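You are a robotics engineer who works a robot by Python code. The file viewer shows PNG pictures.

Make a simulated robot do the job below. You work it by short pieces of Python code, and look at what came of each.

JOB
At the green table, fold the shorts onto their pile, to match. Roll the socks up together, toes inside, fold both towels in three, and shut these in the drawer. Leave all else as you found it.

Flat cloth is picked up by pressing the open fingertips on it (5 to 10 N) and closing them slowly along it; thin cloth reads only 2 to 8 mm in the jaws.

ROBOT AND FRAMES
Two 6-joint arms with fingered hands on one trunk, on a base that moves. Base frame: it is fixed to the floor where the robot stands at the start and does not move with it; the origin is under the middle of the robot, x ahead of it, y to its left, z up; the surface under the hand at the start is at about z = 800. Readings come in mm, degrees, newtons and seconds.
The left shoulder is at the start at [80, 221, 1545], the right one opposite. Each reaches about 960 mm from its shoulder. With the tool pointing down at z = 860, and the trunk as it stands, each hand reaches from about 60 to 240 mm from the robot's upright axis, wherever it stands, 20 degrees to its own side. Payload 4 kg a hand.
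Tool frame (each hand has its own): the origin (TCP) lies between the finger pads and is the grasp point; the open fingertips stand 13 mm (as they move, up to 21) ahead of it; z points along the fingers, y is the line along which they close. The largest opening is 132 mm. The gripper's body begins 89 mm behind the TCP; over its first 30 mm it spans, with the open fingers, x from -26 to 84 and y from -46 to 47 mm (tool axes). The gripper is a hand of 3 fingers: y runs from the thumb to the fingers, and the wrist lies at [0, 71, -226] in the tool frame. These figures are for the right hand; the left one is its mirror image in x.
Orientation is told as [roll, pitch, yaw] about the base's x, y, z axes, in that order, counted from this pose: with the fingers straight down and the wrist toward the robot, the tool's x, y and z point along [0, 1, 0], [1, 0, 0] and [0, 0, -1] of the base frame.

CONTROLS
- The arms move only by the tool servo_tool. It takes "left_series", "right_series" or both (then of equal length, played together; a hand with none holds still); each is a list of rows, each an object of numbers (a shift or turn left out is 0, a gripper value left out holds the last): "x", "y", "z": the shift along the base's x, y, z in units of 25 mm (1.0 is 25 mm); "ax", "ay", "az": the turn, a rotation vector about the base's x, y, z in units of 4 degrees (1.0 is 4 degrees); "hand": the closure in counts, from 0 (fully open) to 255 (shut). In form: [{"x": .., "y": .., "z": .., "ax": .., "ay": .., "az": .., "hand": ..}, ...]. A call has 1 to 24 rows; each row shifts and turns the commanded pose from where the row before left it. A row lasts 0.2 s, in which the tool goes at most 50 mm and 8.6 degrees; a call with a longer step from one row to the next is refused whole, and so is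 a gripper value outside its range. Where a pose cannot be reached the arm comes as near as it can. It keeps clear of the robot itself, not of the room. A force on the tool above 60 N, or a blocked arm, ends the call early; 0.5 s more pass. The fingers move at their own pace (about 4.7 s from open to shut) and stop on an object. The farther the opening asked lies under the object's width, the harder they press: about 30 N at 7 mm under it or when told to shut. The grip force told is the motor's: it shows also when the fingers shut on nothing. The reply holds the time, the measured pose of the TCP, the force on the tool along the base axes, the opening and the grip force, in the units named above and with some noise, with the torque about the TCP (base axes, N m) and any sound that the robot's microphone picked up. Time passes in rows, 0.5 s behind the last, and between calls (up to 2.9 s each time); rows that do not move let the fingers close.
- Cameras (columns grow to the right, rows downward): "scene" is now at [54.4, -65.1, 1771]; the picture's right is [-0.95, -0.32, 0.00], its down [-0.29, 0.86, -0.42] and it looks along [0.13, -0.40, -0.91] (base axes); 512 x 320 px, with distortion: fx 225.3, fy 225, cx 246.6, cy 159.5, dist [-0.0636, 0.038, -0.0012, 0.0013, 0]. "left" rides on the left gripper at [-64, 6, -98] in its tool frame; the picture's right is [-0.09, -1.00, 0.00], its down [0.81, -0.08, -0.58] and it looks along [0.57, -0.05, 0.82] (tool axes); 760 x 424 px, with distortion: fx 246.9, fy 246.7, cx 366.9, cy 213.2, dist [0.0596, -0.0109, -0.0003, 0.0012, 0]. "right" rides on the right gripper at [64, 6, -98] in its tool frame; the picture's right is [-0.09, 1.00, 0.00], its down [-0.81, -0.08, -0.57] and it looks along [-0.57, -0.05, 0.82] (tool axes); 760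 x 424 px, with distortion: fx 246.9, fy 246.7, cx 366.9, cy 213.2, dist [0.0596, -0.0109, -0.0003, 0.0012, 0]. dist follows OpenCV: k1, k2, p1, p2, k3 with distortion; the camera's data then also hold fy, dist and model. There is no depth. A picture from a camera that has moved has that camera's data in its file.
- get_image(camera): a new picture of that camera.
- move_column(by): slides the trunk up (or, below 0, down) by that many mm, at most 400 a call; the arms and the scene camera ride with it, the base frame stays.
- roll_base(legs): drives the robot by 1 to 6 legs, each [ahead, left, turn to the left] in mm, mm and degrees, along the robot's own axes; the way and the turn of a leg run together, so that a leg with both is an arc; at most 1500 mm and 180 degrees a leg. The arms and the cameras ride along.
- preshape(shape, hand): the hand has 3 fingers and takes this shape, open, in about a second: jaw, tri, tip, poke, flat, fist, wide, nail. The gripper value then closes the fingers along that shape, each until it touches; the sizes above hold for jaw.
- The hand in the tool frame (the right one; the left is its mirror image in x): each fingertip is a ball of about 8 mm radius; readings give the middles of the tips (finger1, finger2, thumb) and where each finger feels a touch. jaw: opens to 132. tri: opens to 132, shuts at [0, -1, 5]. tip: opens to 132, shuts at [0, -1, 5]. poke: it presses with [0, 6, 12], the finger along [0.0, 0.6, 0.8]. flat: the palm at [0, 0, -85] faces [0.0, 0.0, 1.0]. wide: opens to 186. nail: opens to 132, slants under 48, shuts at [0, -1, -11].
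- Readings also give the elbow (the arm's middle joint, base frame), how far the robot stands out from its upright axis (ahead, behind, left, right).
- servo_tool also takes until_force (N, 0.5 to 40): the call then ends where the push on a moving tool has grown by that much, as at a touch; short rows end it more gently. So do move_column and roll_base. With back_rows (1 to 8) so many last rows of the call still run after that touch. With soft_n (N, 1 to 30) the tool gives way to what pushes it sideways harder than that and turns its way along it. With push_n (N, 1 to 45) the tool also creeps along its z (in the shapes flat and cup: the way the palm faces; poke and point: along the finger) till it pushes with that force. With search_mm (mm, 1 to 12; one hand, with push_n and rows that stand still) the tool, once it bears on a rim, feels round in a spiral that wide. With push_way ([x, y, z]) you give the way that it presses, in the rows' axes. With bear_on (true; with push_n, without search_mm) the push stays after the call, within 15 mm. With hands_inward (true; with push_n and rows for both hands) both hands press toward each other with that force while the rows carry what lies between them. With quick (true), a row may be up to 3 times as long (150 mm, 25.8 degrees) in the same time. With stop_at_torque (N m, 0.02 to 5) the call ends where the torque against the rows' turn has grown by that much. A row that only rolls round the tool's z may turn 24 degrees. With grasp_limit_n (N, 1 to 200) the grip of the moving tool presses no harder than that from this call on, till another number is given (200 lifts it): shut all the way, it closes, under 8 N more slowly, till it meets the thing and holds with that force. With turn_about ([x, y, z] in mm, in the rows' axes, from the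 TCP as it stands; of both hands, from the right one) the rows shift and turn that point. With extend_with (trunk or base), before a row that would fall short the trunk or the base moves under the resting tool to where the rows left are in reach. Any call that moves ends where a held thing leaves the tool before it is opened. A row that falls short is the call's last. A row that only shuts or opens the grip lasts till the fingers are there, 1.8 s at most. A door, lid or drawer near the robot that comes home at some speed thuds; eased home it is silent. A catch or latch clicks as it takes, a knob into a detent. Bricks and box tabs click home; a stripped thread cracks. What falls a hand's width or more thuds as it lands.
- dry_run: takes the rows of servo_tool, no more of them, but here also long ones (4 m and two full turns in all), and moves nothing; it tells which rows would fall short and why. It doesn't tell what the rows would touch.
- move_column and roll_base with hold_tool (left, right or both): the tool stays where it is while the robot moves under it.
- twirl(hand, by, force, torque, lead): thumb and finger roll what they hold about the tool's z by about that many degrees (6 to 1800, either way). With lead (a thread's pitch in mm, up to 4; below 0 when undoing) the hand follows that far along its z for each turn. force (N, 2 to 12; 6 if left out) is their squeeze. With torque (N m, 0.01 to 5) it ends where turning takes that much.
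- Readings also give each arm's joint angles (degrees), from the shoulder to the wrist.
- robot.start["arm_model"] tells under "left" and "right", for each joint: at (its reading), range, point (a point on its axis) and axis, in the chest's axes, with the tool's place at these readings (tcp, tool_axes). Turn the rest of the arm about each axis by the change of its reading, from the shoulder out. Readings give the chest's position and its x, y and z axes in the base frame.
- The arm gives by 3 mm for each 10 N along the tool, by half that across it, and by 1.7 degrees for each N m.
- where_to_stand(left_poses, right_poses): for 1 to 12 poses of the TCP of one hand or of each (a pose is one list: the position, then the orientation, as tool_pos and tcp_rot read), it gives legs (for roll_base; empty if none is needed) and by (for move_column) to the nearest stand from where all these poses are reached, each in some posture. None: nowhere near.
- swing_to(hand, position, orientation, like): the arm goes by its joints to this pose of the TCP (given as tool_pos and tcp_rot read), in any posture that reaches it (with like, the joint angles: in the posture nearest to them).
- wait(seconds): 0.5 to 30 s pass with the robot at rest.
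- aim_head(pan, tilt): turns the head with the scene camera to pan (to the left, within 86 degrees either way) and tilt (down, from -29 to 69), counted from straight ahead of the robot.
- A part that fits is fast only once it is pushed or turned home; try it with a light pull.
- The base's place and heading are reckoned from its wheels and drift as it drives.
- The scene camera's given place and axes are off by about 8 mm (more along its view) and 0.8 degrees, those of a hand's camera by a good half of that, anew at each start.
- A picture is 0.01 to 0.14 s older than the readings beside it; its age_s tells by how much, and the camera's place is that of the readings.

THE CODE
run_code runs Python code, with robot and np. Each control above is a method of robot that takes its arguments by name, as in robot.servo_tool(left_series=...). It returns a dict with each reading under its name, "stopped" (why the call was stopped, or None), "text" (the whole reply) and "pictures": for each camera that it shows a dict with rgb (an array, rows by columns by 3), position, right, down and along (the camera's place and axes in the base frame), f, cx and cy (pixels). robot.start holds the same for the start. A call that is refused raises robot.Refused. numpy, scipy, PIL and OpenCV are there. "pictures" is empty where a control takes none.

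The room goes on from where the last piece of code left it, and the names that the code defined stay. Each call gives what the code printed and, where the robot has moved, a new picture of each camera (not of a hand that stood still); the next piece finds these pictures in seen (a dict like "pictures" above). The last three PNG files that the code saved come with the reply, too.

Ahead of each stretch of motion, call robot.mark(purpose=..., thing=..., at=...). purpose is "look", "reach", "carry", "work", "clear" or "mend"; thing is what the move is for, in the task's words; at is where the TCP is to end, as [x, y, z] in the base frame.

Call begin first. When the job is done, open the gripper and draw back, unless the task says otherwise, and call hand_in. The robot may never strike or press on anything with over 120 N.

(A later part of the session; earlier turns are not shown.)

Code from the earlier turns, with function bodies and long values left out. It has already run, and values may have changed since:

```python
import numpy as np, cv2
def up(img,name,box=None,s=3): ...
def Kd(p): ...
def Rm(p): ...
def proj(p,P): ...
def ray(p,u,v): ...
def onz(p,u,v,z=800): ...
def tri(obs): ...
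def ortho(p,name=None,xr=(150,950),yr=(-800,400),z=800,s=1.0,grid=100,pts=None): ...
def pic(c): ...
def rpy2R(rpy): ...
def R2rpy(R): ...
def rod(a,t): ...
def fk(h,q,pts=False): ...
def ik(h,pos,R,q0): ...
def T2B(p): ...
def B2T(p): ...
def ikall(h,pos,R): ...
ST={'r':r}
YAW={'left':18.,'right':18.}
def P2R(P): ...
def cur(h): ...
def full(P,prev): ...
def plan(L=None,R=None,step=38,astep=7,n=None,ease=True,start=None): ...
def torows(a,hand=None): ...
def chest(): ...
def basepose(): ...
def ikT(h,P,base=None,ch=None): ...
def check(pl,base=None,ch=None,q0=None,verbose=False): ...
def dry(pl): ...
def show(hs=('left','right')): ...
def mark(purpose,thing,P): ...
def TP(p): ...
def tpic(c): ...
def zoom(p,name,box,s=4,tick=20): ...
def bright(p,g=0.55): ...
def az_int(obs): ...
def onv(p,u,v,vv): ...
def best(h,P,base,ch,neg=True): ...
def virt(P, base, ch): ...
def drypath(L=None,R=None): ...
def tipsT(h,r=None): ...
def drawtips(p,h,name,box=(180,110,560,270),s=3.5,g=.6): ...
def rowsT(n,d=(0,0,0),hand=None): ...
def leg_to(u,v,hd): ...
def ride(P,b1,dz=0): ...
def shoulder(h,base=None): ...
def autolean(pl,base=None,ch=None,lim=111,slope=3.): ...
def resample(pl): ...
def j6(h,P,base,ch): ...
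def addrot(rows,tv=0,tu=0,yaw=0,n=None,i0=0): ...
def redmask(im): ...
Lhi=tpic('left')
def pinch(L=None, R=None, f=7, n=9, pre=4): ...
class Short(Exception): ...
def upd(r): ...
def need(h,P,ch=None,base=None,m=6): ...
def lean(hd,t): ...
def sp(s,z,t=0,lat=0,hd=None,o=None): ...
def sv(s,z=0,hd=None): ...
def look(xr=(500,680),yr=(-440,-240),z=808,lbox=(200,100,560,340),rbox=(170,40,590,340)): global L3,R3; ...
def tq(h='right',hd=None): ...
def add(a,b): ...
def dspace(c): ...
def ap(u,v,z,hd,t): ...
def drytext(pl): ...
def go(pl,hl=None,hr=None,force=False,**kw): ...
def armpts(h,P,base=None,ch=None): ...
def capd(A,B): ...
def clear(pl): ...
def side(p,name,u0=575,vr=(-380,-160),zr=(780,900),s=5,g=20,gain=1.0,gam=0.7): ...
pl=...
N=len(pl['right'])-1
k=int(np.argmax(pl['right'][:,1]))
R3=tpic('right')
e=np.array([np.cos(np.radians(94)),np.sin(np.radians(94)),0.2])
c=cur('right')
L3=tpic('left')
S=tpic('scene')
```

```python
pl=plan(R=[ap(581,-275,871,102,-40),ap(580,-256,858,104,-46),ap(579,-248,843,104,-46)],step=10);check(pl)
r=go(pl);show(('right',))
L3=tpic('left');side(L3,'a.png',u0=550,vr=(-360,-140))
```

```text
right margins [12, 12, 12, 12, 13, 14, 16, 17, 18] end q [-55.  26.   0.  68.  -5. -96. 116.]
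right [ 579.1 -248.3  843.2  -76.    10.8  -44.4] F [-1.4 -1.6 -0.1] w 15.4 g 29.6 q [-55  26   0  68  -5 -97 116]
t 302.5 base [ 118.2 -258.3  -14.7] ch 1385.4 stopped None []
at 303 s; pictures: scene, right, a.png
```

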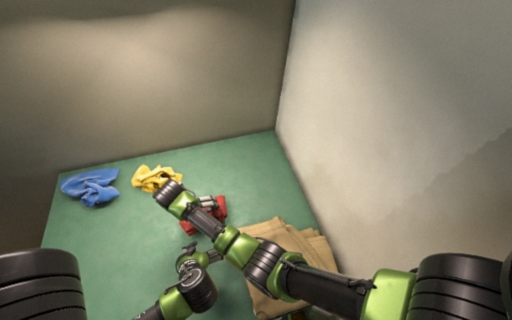

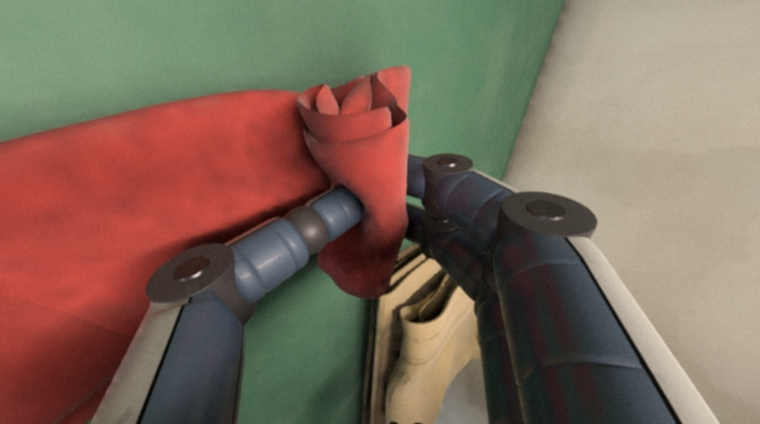

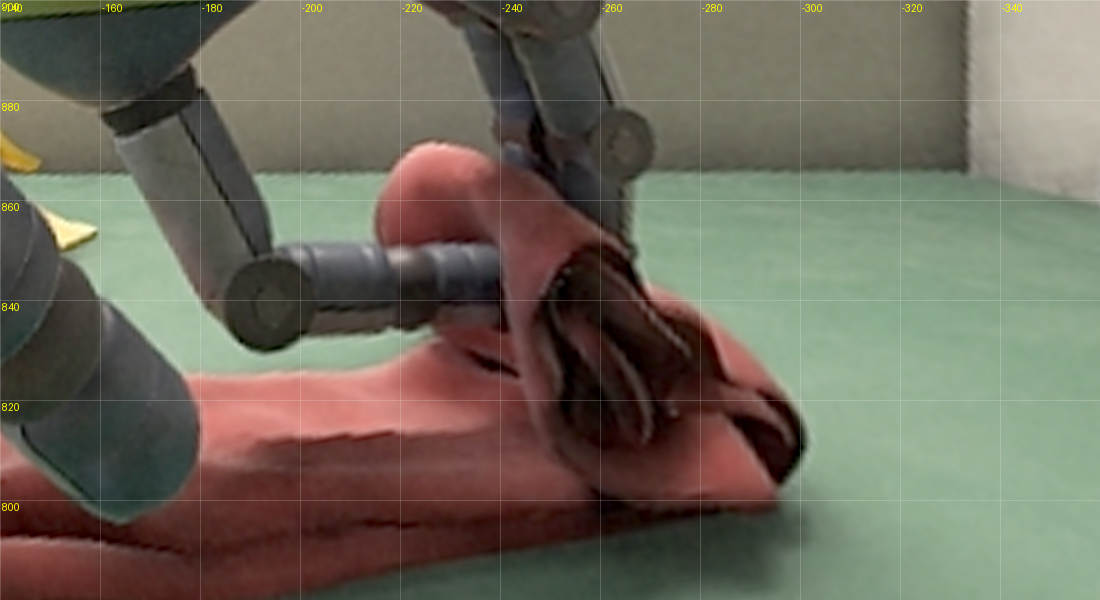

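```python
pl=plan(R=[ap(575,-232,845,104,-30),ap(568,-203,846,104,-10),ap(568,-203,868,104,-2),ap(574,-230,886,104,10),ap(580,-258,878,104,18)],step=14,astep=6)
N=len(pl['right'])-1
k=int(np.argmax(pl['right'][:,1]))
mark('work','socks: roll, fourth turn',ap(580,-258,825,104,18))
r=go(pl,hr=[198]*k+[150]*(N-k));show(('right',));print(np.round(tipsT('right'),1))
L3=tpic('left');side(L3,'a.png',u0=545,vr=(-340,-120));R3=tpic('right')
ortho(R3,'o2.png',xr=(480,680),yr=(-330,-100),s=4.5,z=825,grid=25,pts=tipsT('right'))
```

```text
right [ 580.  -257.9  877.7  -76.1   -4.4   17.4] F [ 0.2  0.5 -0.6] w 54.4 g 0.1 q [-27  16   0  86  59 -98  99]
t 306.0 base [ 118.2 -258.3  -14.7] ch 1385.4 stopped None []
[[ 599.2 -285.9  861.9]
 [ 576.7 -291.6  862.5]
 [ 572.1 -224.1  883.9]]
at 306 s; pictures: scene, right, a.png, o2.png
```

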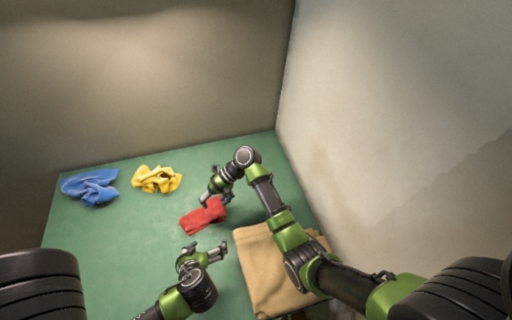

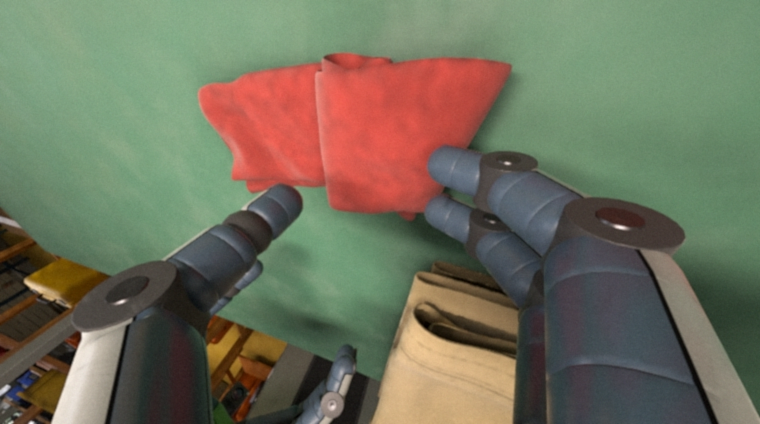

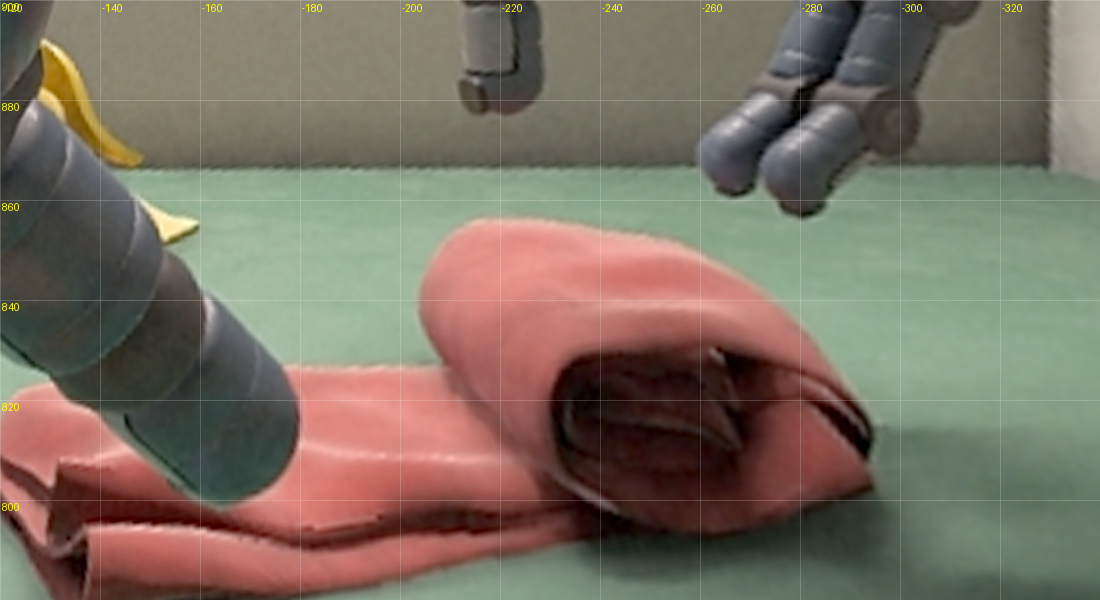

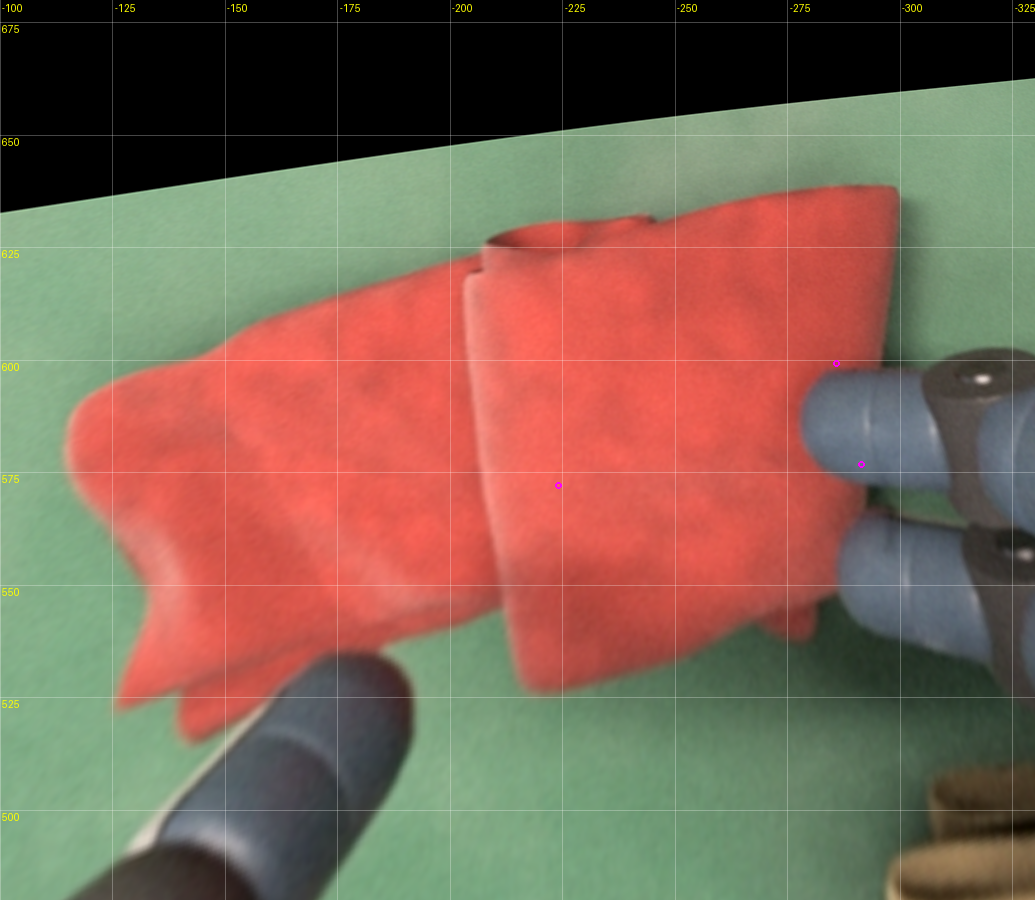

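```python
r=go(plan(R=[ap(582,-274,862,97,16),ap(582,-274,831,97,15)],step=14),hr=142)
e=np.array([np.cos(np.radians(97)),np.sin(np.radians(97)),0.22])
r=pinch(R=(142,e*17),f=6,n=9,pre=3);show(('right',));print(np.round(tipsT('right'),1))
L3=tpic('left');side(L3,'b.png',u0=545,vr=(-340,-120))
c=cur('right')
pl=plan(R=[ap(580,c[1]+4,848,98,2),ap(578,-245,882,100,-18),ap(586,-310,888,100,-27),ap(596,-375,886,100,-30)],step=20);check(pl)
r=go(pl);show(('right',))
L3=tpic('left');side(L3,'a.png',u0=560,vr=(-440,-220),zr=(785,915))
S=tpic('scene');ortho(S,'o1.png',xr=(440,720),yr=(-500,-100),s=2.5,z=808,grid=50)
```

```text
>> left_mean force: [-0.69, 0.41, 0.78]
  >> right_mean force: [-0.63, -0.96, 3.93]
right [ 580.2 -253.   820.7  -83.2   -1.8   15.1] F [-0.3 -1.3  4.3] w 19.8 g 30.1 q [-28  14   0  81  55 -87  98]
t 311.0 base [ 118.2 -258.3  -14.7] ch 1385.5 stopped None []
[[ 593.7 -263.9  814.2]
 [ 569.  -265.6  815. ]
 [ 578.7 -242.   823.7]]
right margins [28, 27, 25, 22, 19, 16, 14, 13, 11, 9, 8, 8, 7, 7] end q [ -35.   17.    0.   93.   10. -107.  104.]
right [ 595.4 -373.9  883.5  -80.1    5.1  -29.9] F [ 0.1 -0.1  0.3] w 17.0 g 30.0 q [ -35   17    0   93   10 -107  104]
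t 314.1 base [ 118.2 -258.3  -14.7] ch 1385.4 stopped None []
at 314 s; pictures: scene, right, b.png, a.png, o1.png
```

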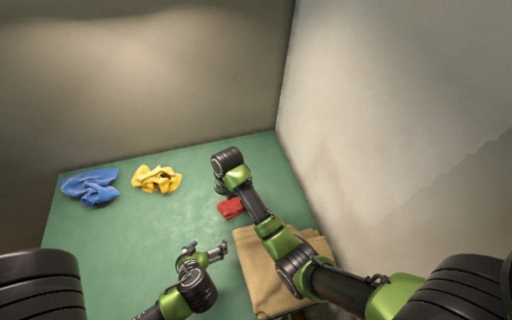

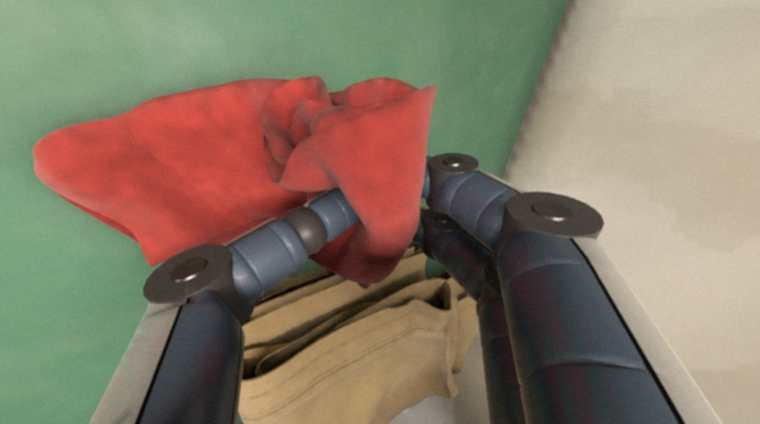

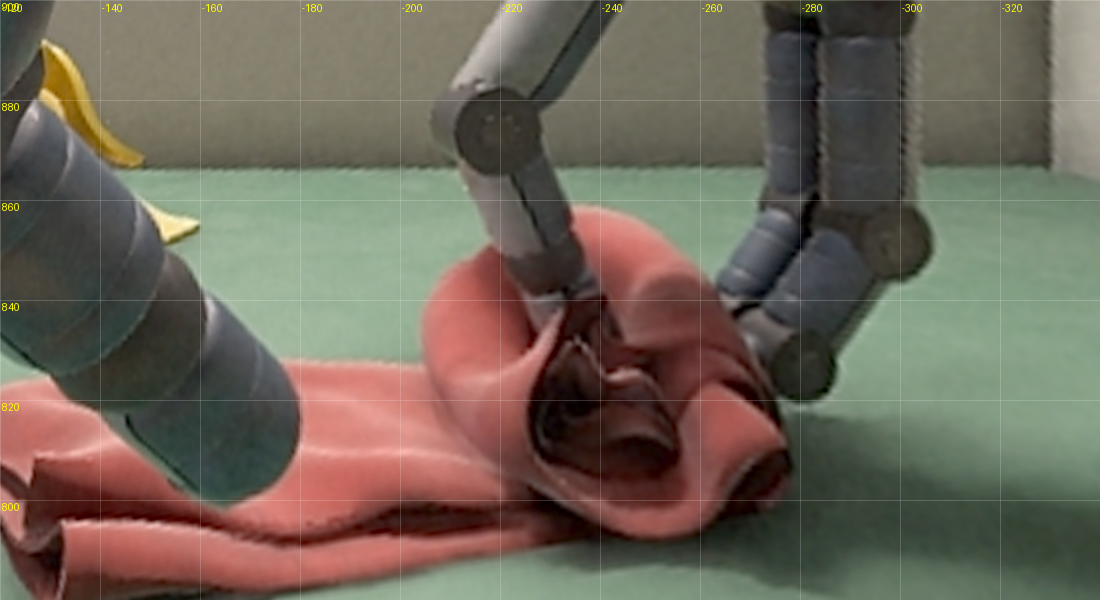

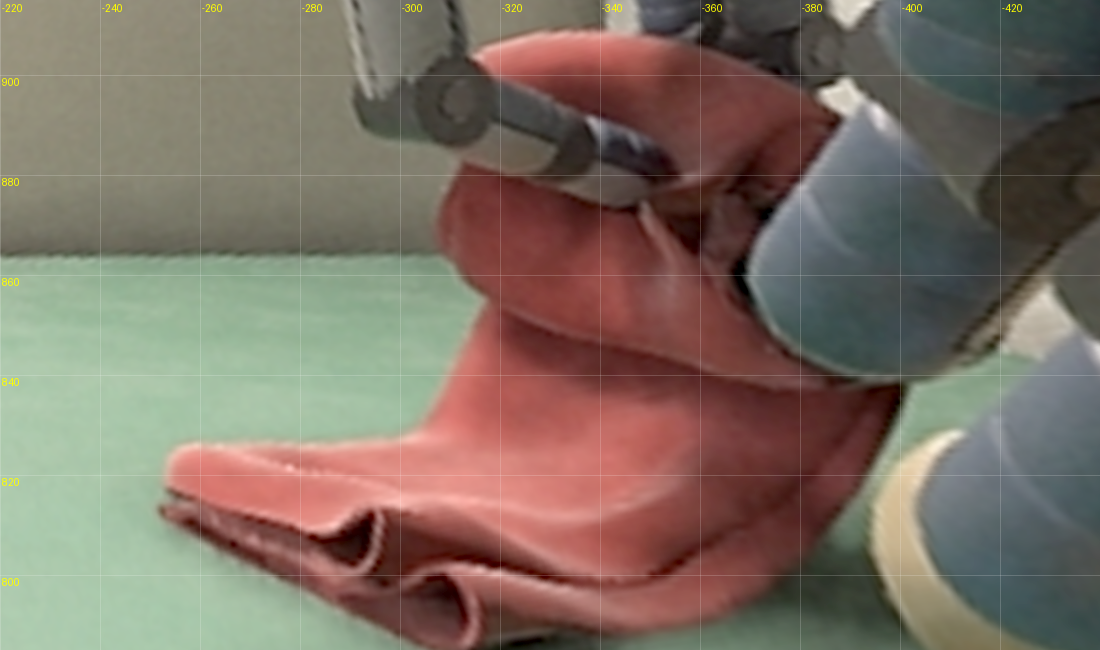

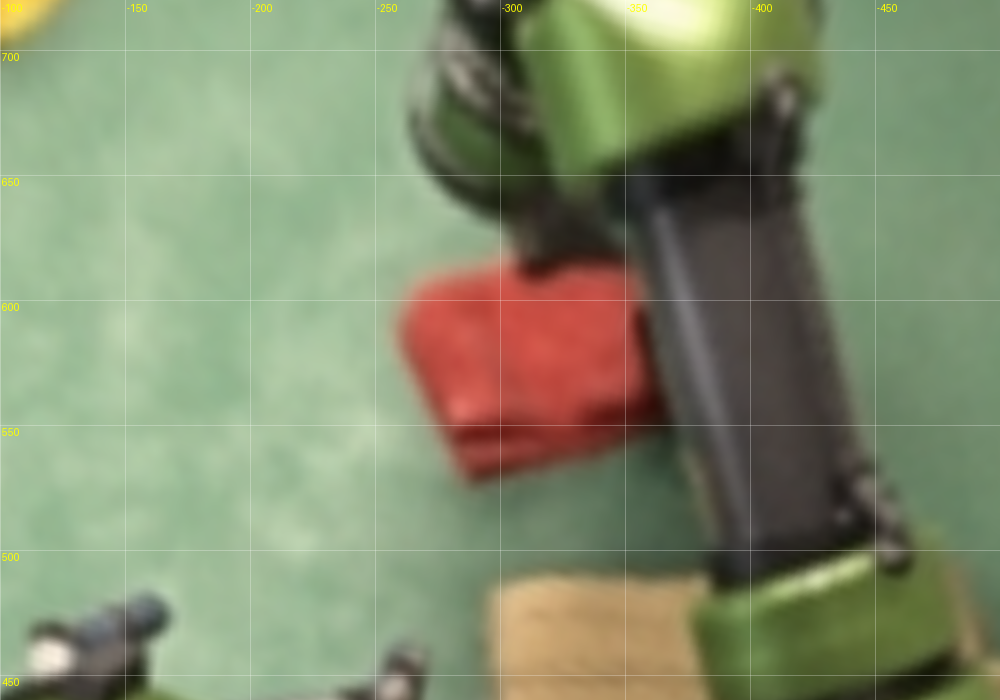

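```python
pl=plan(R=[ap(592,-347,870,101,-38),ap(588,-322,858,102,-45),ap(586,-311,850,102,-46)],step=10);check(pl)
r=go(pl);show(('right',))
L3=tpic('left');side(L3,'a.png',u0=555,vr=(-420,-200),zr=(785,905))
```

```text
right margins [7, 8, 9, 10, 11, 11, 12, 13, 14, 15] end q [ -49.   21.    0.   77.   -6. -100.  111.]
right [ 586.5 -310.9  850.2  -77.7    9.9  -44.9] F [-1.3 -1.1  0.3] w 17.0 g 30.0 q [ -49   21    0   77   -6 -100  111]
t 316.4 base [ 118.2 -258.3  -14.7] ch 1385.4 stopped None []
at 317 s; pictures: scene, right, a.png
```

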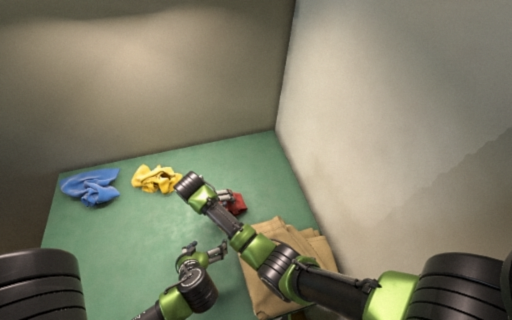

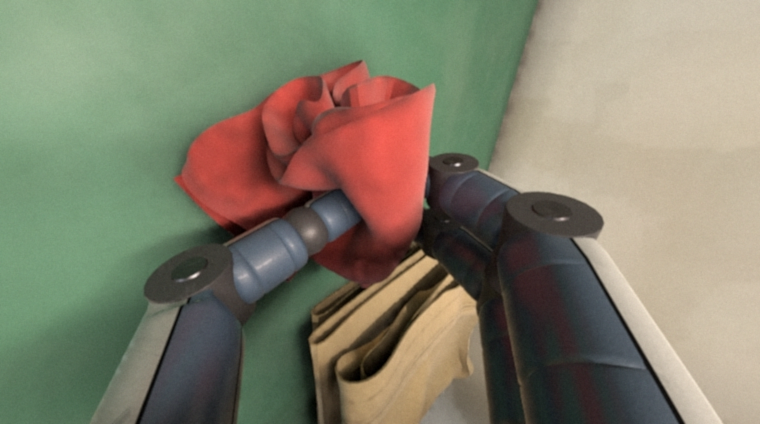

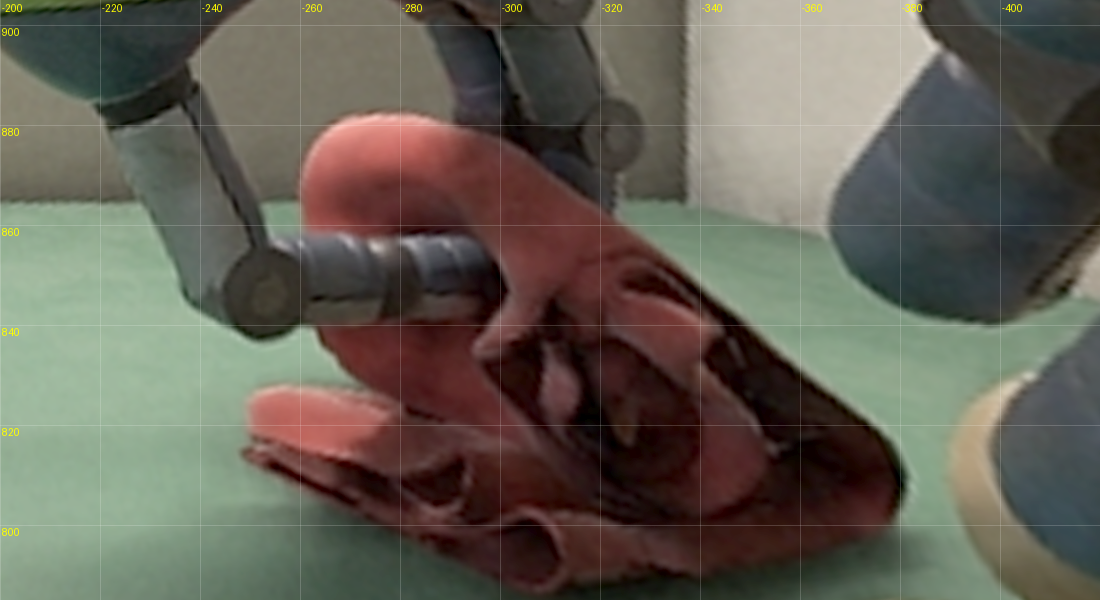

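```python
pl=plan(R=[ap(589,-325,863,102,-46),ap(595,-354,863,102,-48),ap(596,-360,849,102,-50)],step=11);check(pl)
r=go(pl);show(('right',))
L3=tpic('left');side(L3,'a.png',u0=565,vr=(-440,-220),zr=(785,905))
```

```text
right margins [15, 14, 13, 12, 12, 12, 12, 13, 14] end q [ -45.   19.    0.   78.  -10. -100.  107.]
right [ 595.9 -360.3  849.3  -78.1   10.2  -48.8] F [-1.7 -0.3  0.3] w 17.0 g 30.0 q [ -45   19    0   79   -9 -100  107]
t 318.8 base [ 118.2 -258.3  -14.7] ch 1385.4 stopped None []
at 319 s; pictures: scene, right, a.png
```

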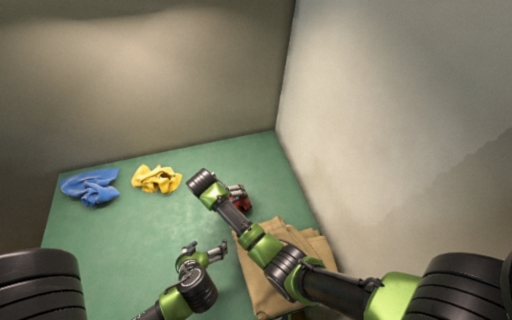

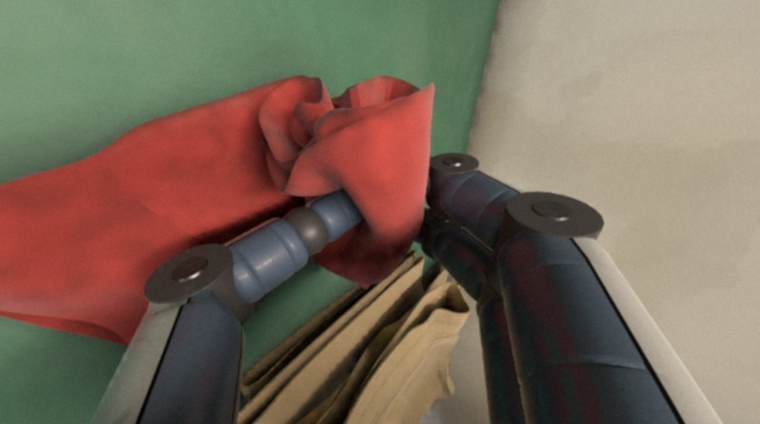

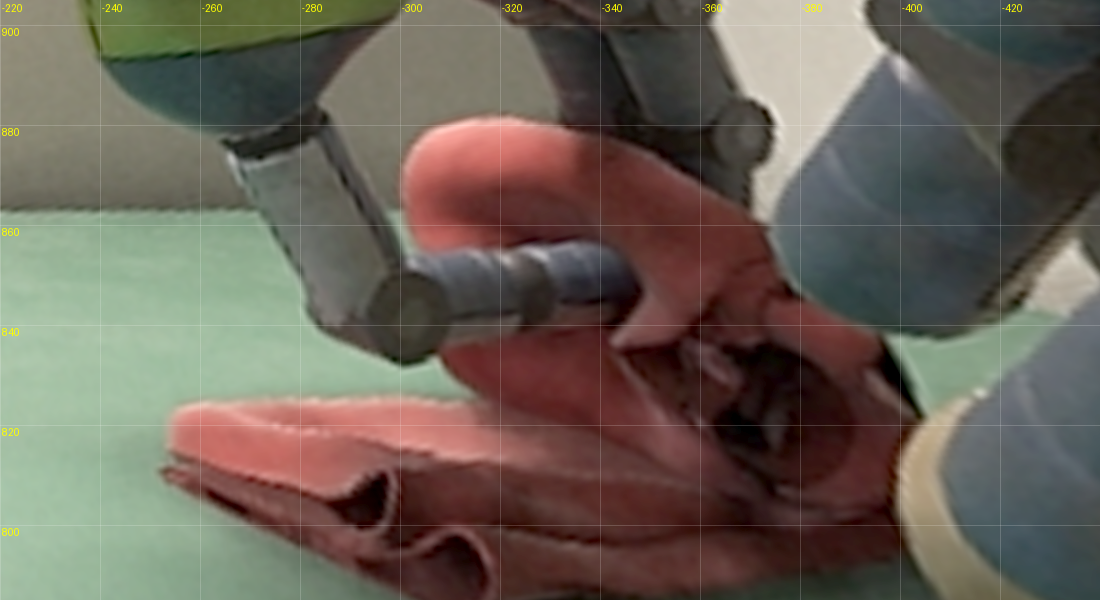

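```python
pl=plan(R=[ap(591,-340,851,102,-32),ap(583,-302,852,102,-10),ap(583,-302,876,102,-2),ap(588,-325,896,102,10),ap(593,-348,890,102,16)],step=14,astep=6)
N=len(pl['right'])-1
k=int(np.argmax(pl['right'][:,1]))
r=go(pl,hr=[190]*k+[135]*(N-k));show(('right',));print(np.round(tipsT('right'),1))
L3=tpic('left');side(L3,'a.png',u0=555,vr=(-430,-210));R3=tpic('right')
ortho(R3,'o2.png',xr=(490,690),yr=(-440,-210),s=4.5,z=825,grid=25,pts=tipsT('right'))
```

```text
right [ 592.5 -348.5  890.2  -77.8   -3.1   15.4] F [0.1 0.8 0.5] w 62.1 g 0.0 q [ -17   16    0   89   58 -107   97]
t 322.1 base [ 118.2 -258.3  -14.7] ch 1385.4 stopped None []
[[ 611.6 -381.8  874.5]
 [ 588.1 -386.2  875.2]
 [ 584.9 -309.8  897.2]]
at 322 s; pictures: scene, right, a.png, o2.png
```

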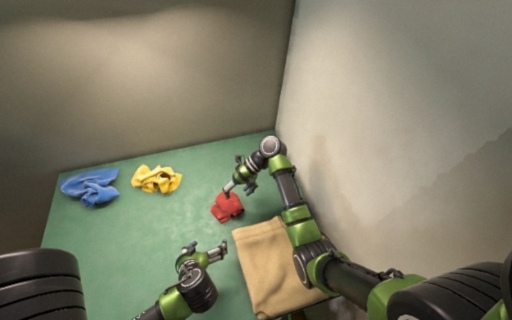

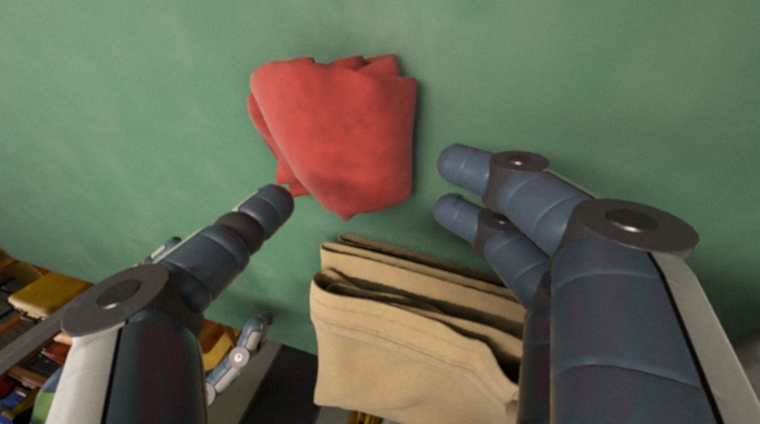

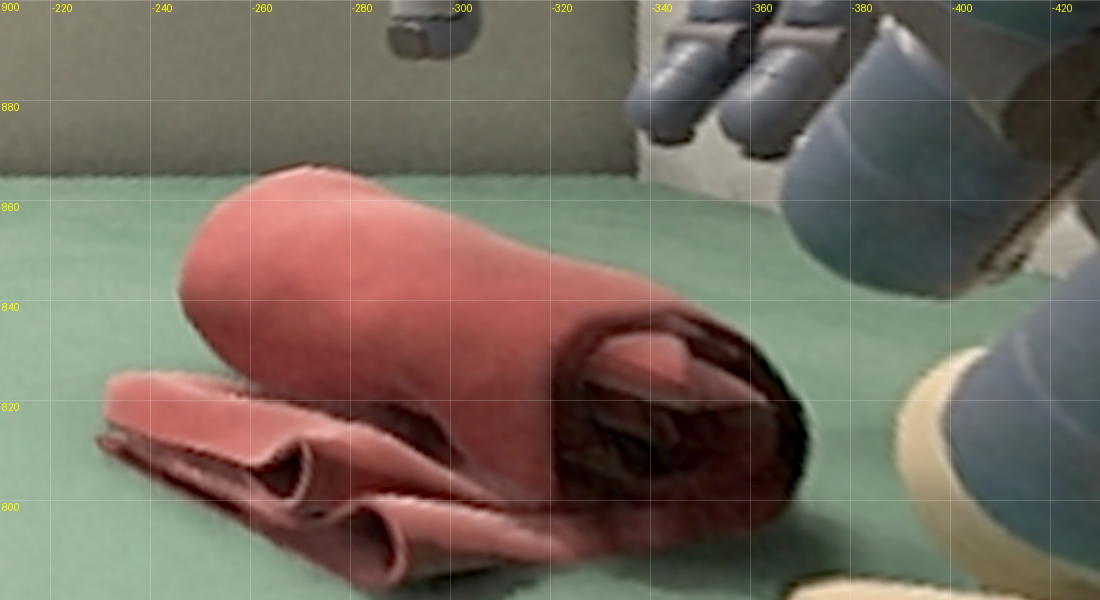

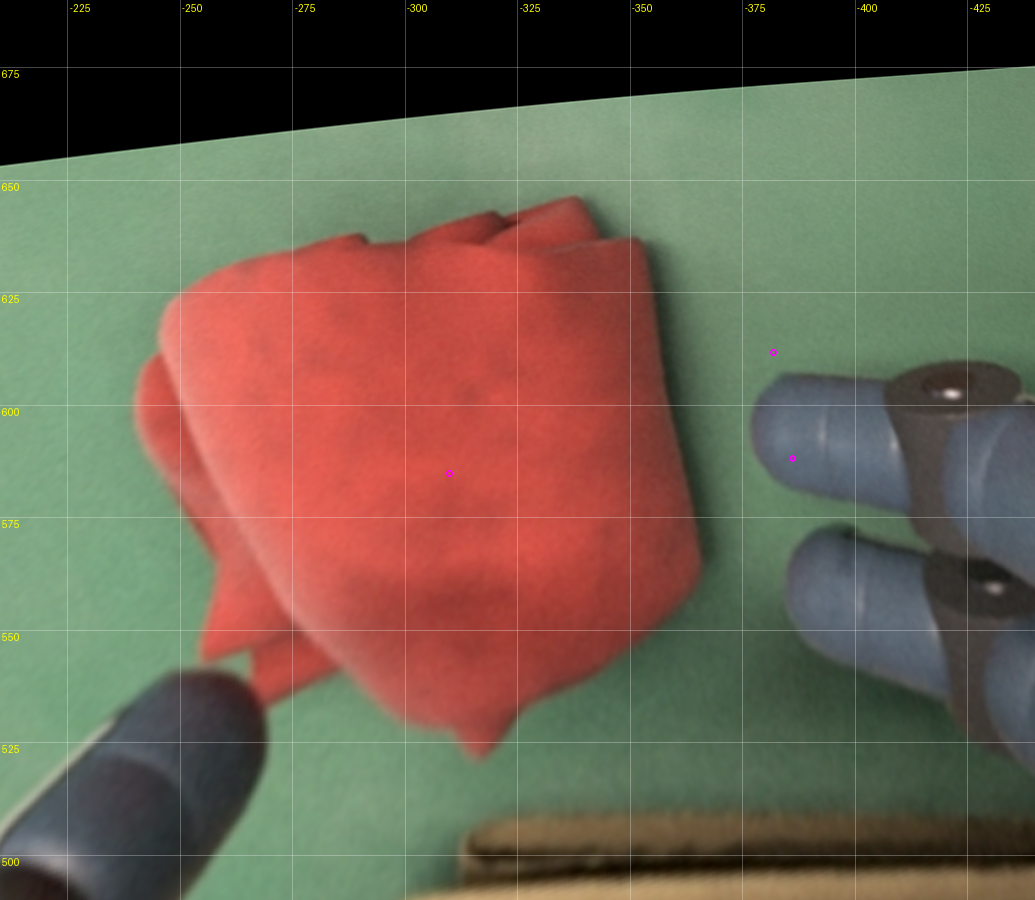

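```python
ortho(Lhi,'o1.png',xr=(650,930),yr=(-200,140),s=3,z=812,grid=50)
ortho(Lhi,'o2.png',xr=(650,930),yr=(60,400),s=3,z=812,grid=50)
S=tpic('scene');ortho(S,'o3.png',xr=(150,950),yr=(-650,420),s=1,z=810,grid=100)
```

```text
at 322 s; pictures: o1.png, o2.png, o3.png
```

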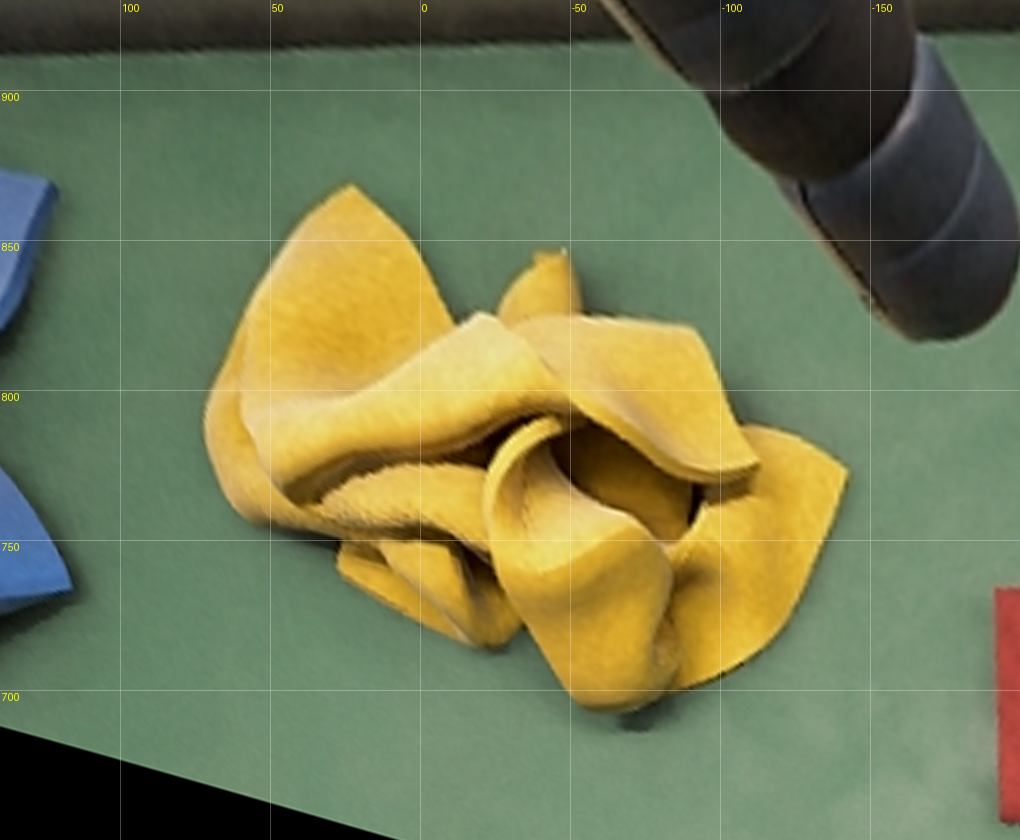

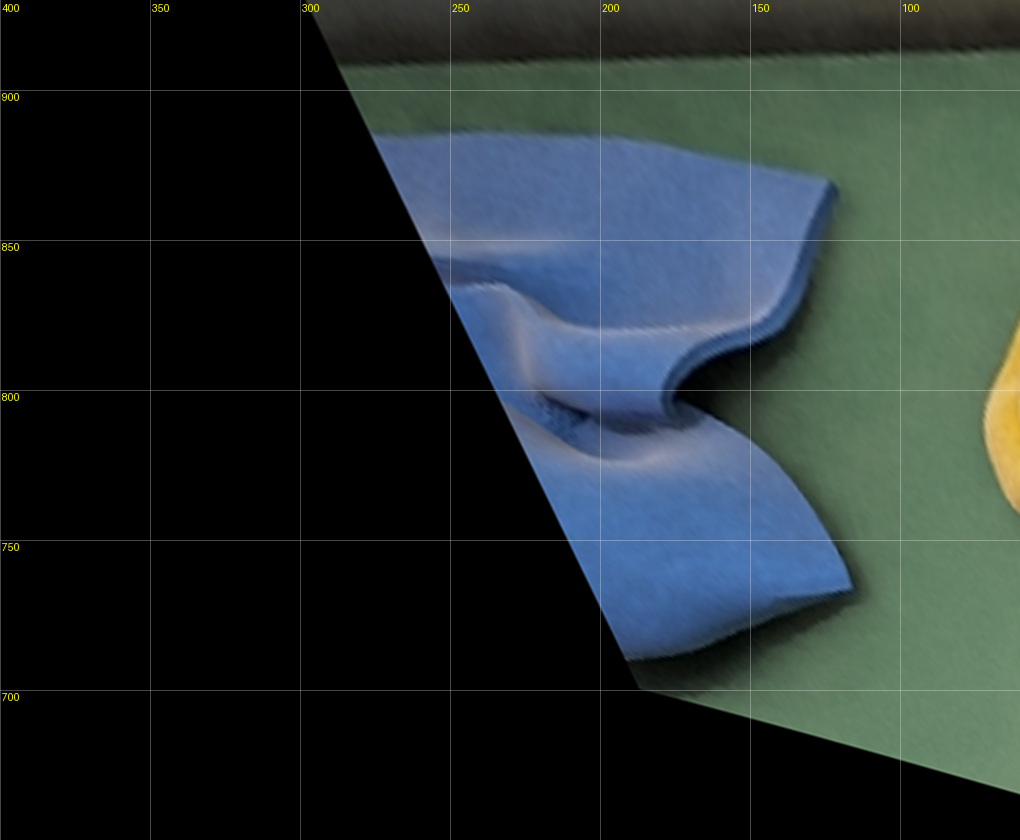

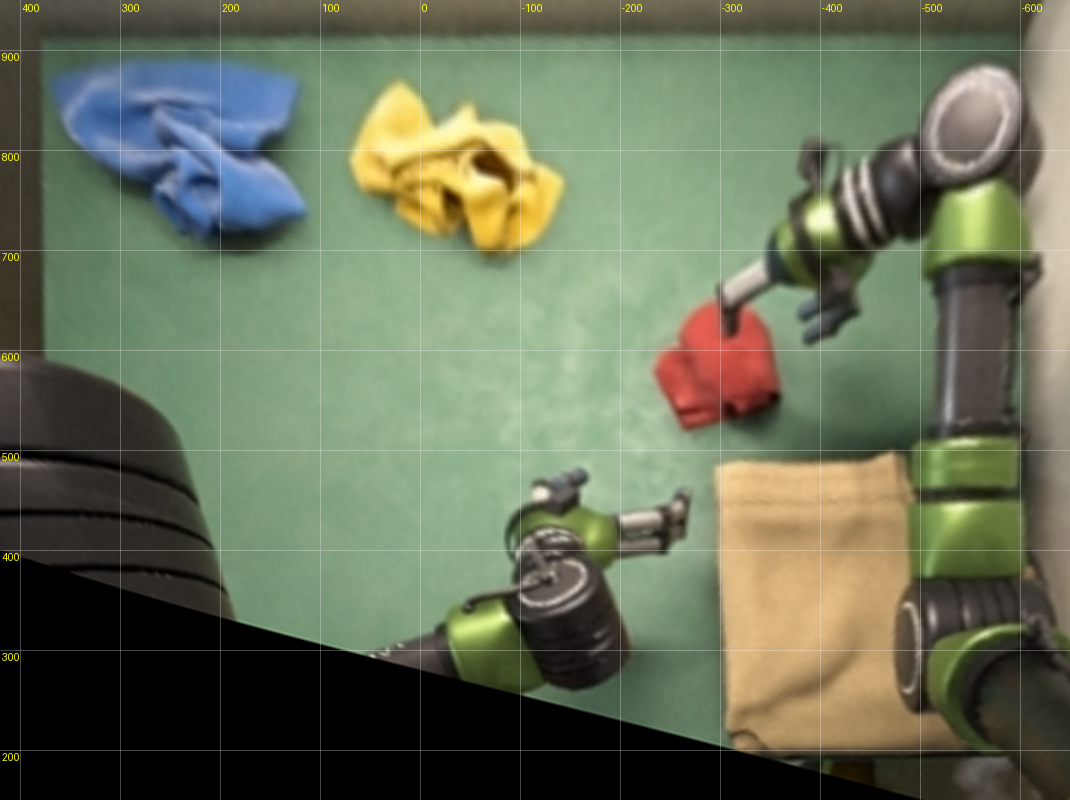

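```python
def mq(h,P,b,ch):
    m,q=best(h,P,b,ch);return '  --  ' if q is None else '%3d/%3d'%(m,q[3])
b=(145,20,0)
for ch in (1385,1460):
  print('ch',ch,'tu=',(-40,-25,-10,0,15,30,45))
  for h,v,ys in (('left',150,(90,45,-90,-45)),('right',-70,(-90,-45,90,45))):
    for y in ys:
      for u,z in ((430,825),(600,825),(520,1080)):
        print(h,y,u,z,[mq(h,(u,v,z,y,tu,0),b,ch) for tu in (-40,-25,-10,0,15,30,45)])
```

```text
ch 1385 tu= (-40, -25, -10, 0, 15, 30, 45)
left 90 430 825 [' -4/100', '  2/112', ' 12/122', ' 20/126', ' 16/130', ' 17/129', ' 14/124']
left 90 600 825 ['  0/ 64', '  3/ 83', ' 10/ 97', ' 17/104', ' 29/112', ' 31/115', ' 32/114']
left 90 520 1080 ['-22/113', '-21/125', '-18/135', '-15/142', ' -7/152', '-11/158', '-13/161']
left 45 430 825 ['-26/ 87', '-21/102', '-13/114', ' -6/121', '  8/128', ' 15/131', ' 17/129']
left 45 600 825 ['-19/ 41', '-18/ 67', '-13/ 85', ' -8/ 95', '  1/106', ' 16/113', ' 30/116']
left 45 520 1080 ['-30/103', '-32/114', '-33/126', '-34/133', '-32/144', '-25/153', '-12/159']
left -90 430 825 ['-24/ 94', '-19/106', '-13/116', ' -8/120', ' -1/124', '  1/123', '  0/118']
left -90 600 825 ['-11/ 57', ' -9/ 77', ' -4/ 91', '  0/ 98', '  9/106', ' 18/110', ' 26/108']
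left -90 520 1080 ['-39/108', '-36/118', '-33/129', '-29/135', '-23/143', '-14/149', ' -5/151']
left -45 430 825 ['-44/ 83', '-39/ 98', '-32/110', '-25/116', '-14/124', ' -1/127', '  7/125']
left -45 600 825 ['-25/ 31', '-28/ 62', '-24/ 81', '-20/ 91', '-10/102', '  2/109', ' 16/112']
left -45 520 1080 ['-45/ 99', '-47/110', '-49/122', '-49/129', '-47/139', '-39/147', '-27/152']
right -90 430 825 ['  0/ 99', '  7/111', ' 18/121', ' 21/126', ' 17/129', ' 18/129', ' 18/123']
right -90 600 825 ['  2/ 63', '  6/ 82', ' 14/ 96', ' 20/103', ' 33/111', ' 32/115', ' 33/113']
right -90 520 1080 ['-18/113', '-17/124', '-15/135', '-12/141', ' -4/151', ' -9/157', '-12/159']
right -45 430 825 ['-21/ 86', '-16/101', ' -8/113', ' -1/120', ' 13/127', ' 17/130', ' 18/128']
right -45 600 825 ['-15/ 39', '-15/ 66', '-10/ 84', ' -5/ 94', '  5/105', ' 20/112', ' 31/115']
right -45 520 1080 ['-26/102', '-28/113', '-30/125', '-30/132', '-29/143', '-21/151', '-10/157']
right 90 430 825 ['-26/ 91', '-22/103', '-16/112', '-12/117', ' -6/120', ' -3/120', ' -4/115']
right 90 600 825 ['-12/ 52', '-11/ 73', ' -6/ 88', ' -2/ 95', '  5/103', ' 14/106', ' 21/105']
right 90 520 1080 ['-42/104', '-39/115', '-35/125', '-32/132', '-25/139', '-17/145', ' -9/146']
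right 45 430 825 ['-45/ 80', '-40/ 95', '-33/107', '-27/114', '-16/121', ' -5/123', '  2/122']
right 45 600 825 ['-20/ 17', '-28/ 59', '-25/ 78', '-21/ 88', '-12/ 99', '  0/107', ' 13/109']
right 45 520 1080 ['-47/ 96', '-50/108', '-52/119', '-53/126', '-50/135', '-42/143', '-30/148']
ch 1460 tu= (-40, -25, -10, 0, 15, 30, 45)
left 90 430 825 ['  3/ 85', ' 11/ 99', ' 21/109', ' 31/113', ' 30/117', ' 23/115', ' 20/109']
left 90 600 825 [' 10/ 43', ' 12/ 68', ' 19/ 84', ' 26/ 92', ' 39/ 99', ' 45/102', ' 43/100']
left 90 520 1080 ['-19/108', '-16/120', '-11/131', ' -6/137', '  1/146', ' -3/150', ' -3/150']
left 45 430 825 ['-18/ 71', '-13/ 88', ' -4/101', '  3/108', ' 19/115', ' 29/118', ' 23/115']
left 45 600 825 ['  --  ', ' -7/ 48', ' -3/ 71', '  1/ 82', ' 12/ 94', ' 28/101', ' 44/103']
left 45 520 1080 ['-33/ 96', '-33/109', '-32/121', '-30/129', '-23/139', '-10/147', ' -4/151']
left -90 430 825 ['-13/ 79', ' -8/ 93', ' -2/103', '  1/108', '  7/111', '  9/109', '  6/103']
left -90 600 825 ['  4/ 29', '  1/ 61', '  5/ 78', ' 10/ 86', ' 18/ 93', ' 27/ 96', ' 33/ 94']
left -90 520 1080 ['-37/102', '-33/114', '-28/124', '-24/131', '-16/138', ' -7/142', '  1/142']
left -45 430 825 ['-31/ 66', '-27/ 84', '-19/ 97', '-13/104', ' -1/111', '  9/113', ' 18/111']
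left -45 600 825 ['  --  ', '-13/ 41', '-12/ 67', ' -8/ 78', '  0/ 90', ' 13/ 97', ' 27/ 99']
left -45 520 1080 ['-52/ 92', '-53/105', '-51/117', '-48/124', '-40/134', '-29/142', '-14/145']
right -90 430 825 ['  8/ 84', ' 16/ 98', ' 27/108', ' 34/113', ' 31/116', ' 26/114', ' 23/108']
right -90 600 825 [' 14/ 42', ' 16/ 67', ' 23/ 83', ' 30/ 91', ' 43/ 98', ' 45/101', ' 44/ 99']
right -90 520 1080 ['-15/107', '-12/119', ' -7/130', ' -2/137', '  2/145', ' -2/149', ' -2/149']
right -45 430 825 ['-13/ 69', ' -8/ 87', '  0/100', '  8/107', ' 24/114', ' 30/116', ' 26/114']
right -45 600 825 ['  --  ', ' -3/ 46', '  0/ 70', '  4/ 81', ' 15/ 93', ' 31/100', ' 45/102']
right -45 520 1080 ['-28/ 95', '-29/108', '-28/120', '-26/128', '-19/138', ' -6/146', ' -2/150']
right 90 430 825 ['-15/ 76', '-11/ 90', ' -5/100', ' -1/104', '  2/108', '  4/106', '  3/100']
right 90 600 825 ['  --  ', '  0/ 56', '  3/ 74', '  7/ 82', ' 15/ 90', ' 22/ 93', ' 28/ 90']
right 90 520 1080 ['-40/ 99', '-36/110', '-31/121', '-27/127', '-20/134', '-11/138', ' -4/138']
right 45 430 825 ['-31/ 62', '-27/ 81', '-20/ 94', '-14/101', ' -4/108', '  6/110', ' 13/108']
right 45 600 825 ['  --  ', '-11/ 34', '-12/ 63', ' -9/ 75', '  0/ 87', ' 11/ 94', ' 23/ 96']
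right 45 520 1080 ['-52/ 89', '-50/102', '-54/114', '-51/121', '-43/131', '-32/138', '-18/142']
at 322 s; pictures: none, as the robot has not moved
```

```python
B1=(148,45,0)
for h,P in (('right',(735,135,822,-90,0,0)),('right',(735,100,990,-90,25,0)),('left',(735,270,990,90,25,0)),('left',(720,230,822,90,0,0)),('left',(820,340,822,90,0,0))):
    print(h,P,best(h,P,B1,1385))
print({k:v for k,v in ST['r'].items() if 'stand' in k or 'out' in k})
```

```text
right (735, 135, 822, -90, 0, 0) (39, array([-25,  29,   0,  62,  37, -75, 111]))
right (735, 100, 990, -90, 25, 0) (31, array([-27,  18,   0, 105,  26, -84, 114]))
left (735, 270, 990, 90, 25, 0) (11, array([  10,   12,    0,  113,   45, -104,   90]))
left (720, 230, 822, 90, 0, 0) (16, array([  4,  17,   0,  81,  41, -99,  92]))
left (820, 340, 822, 90, 0, 0) (21, array([ 14,  40,   0,  43,  39, -94,  75]))
{"right joints allow a turn about the tool's z of": [80.0, -10.0], 'stands out': [600.0, 290.0, 480.0, 310.0]}
at 322 s; pictures: none, as the robot has not moved
```

```python
PR=virt((735,40,1000,-90,25,0),B1,1385);PL=virt((735,265,1000,90,27,0),B1,1385)
print(PR.round(),PL.round())
pl=plan(L=[(490,-185,925,-85,40,-18),(620,-150,970,-20,48,-8),PL],R=[(600,-360,930,-82,5,8),(650,-395,975,-95,17,0),PR],step=36,astep=7.5)
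pl=autolean(pl);check(pl);clear(pl);print(len(pl['left']));print(pl['left'][::4].round());print(drytext(pl))
```

```text
[ 685. -412. 1000. -105.   24.   -6.] [ 742. -194. 1000.   75.   26.   -7.]
left margins [14, 12, 9, 7, 6, 5, 5, 5, 5, 4, 4, 4, 4, 5, 4, 4, 5, 4, 4, 4, 4, 4, 4, 4, 6, 8, 11, 12] end q [   9.   12.    0.  115.   45. -103.   91.]
right margins [8, 8, 8, 9, 9, 10, 11, 12, 12, 14, 15, 16, 16, 17, 18, 19, 19, 20, 21, 22, 22, 23, 24, 24, 24, 25, 25, 25] end q [-19.  16.   0. 110.  30. -89. 110.]
clearance [150, 145, 139, 145, 148, 152, 145, 131, 126, 122, 126, 127, 132, 129]
28
[[ 439. -215.  871. -105.   35.  -25.]
 [ 494. -183.  927.  -83.   40.  -18.]
 [ 556. -162.  952.  -55.   45.  -12.]
 [ 610. -150.  967.  -26.   51.   -9.]
 [ 654. -152.  980.    2.   53.   -9.]
 [ 694. -161.  990.   31.   47.   -8.]
 [ 727. -179.  998.   59.   33.   -7.]]
every row is in reach
left fingertips at the last pose, as now bent (base frame): [[685.0, -375.0, 1001.0], [667.0, -364.0, 991.0], [618.0, -460.0, 997.0]]
right fingertips at the last pose, as now bent (base frame): [[515.0, -643.0, 1000.0], [497.0, -631.0, 990.0], [548.0, -570.0, 996.0]]
at 322 s; pictures: scene
```

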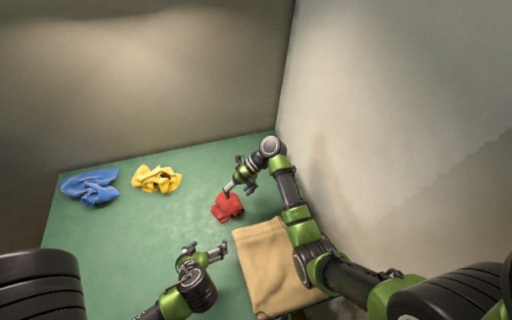

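```python
mark('clear','socks',PR)
r=go(pl,hl=170,hr=170);show();print(r['stands out'])
if r['stands out'][2]<=345:
    mark('reach','blue towel',(735,265,1000))
    lg=leg_to(*B1);print(lg)
    r=upd(robot.roll_base(legs=[lg]))
    for h in YAW: YAW[h]+=lg[2]
    show()
    LB=tpic('left');RB=tpic('right')
    ortho(LB,'o1.png',xr=(650,930),yr=(70,410),s=3,z=812,grid=50)
    ortho(RB,'o2.png',xr=(650,930),yr=(-200,140),s=3,z=812,grid=50)
```

```text
left [ 741.5 -194.4  999.7   75.4   26.2   -6.8] F [-0.5  1.   0.5] w 43.5 g 0.1 q [  10   12    0  115   45 -103   91]
right [ 684.9 -411.8 1000.1 -104.9   24.2   -6. ] F [-0.5 -0.8 -0.8] w 44.8 g 0.0 q [-19  16   0 111  30 -89 110]
t 329.0 base [ 118.2 -258.3  -14.7] ch 1385.4 stopped None []
[620.0, 290.0, 350.0, 310.0]
at 329 s; pictures: scene, right, left
```

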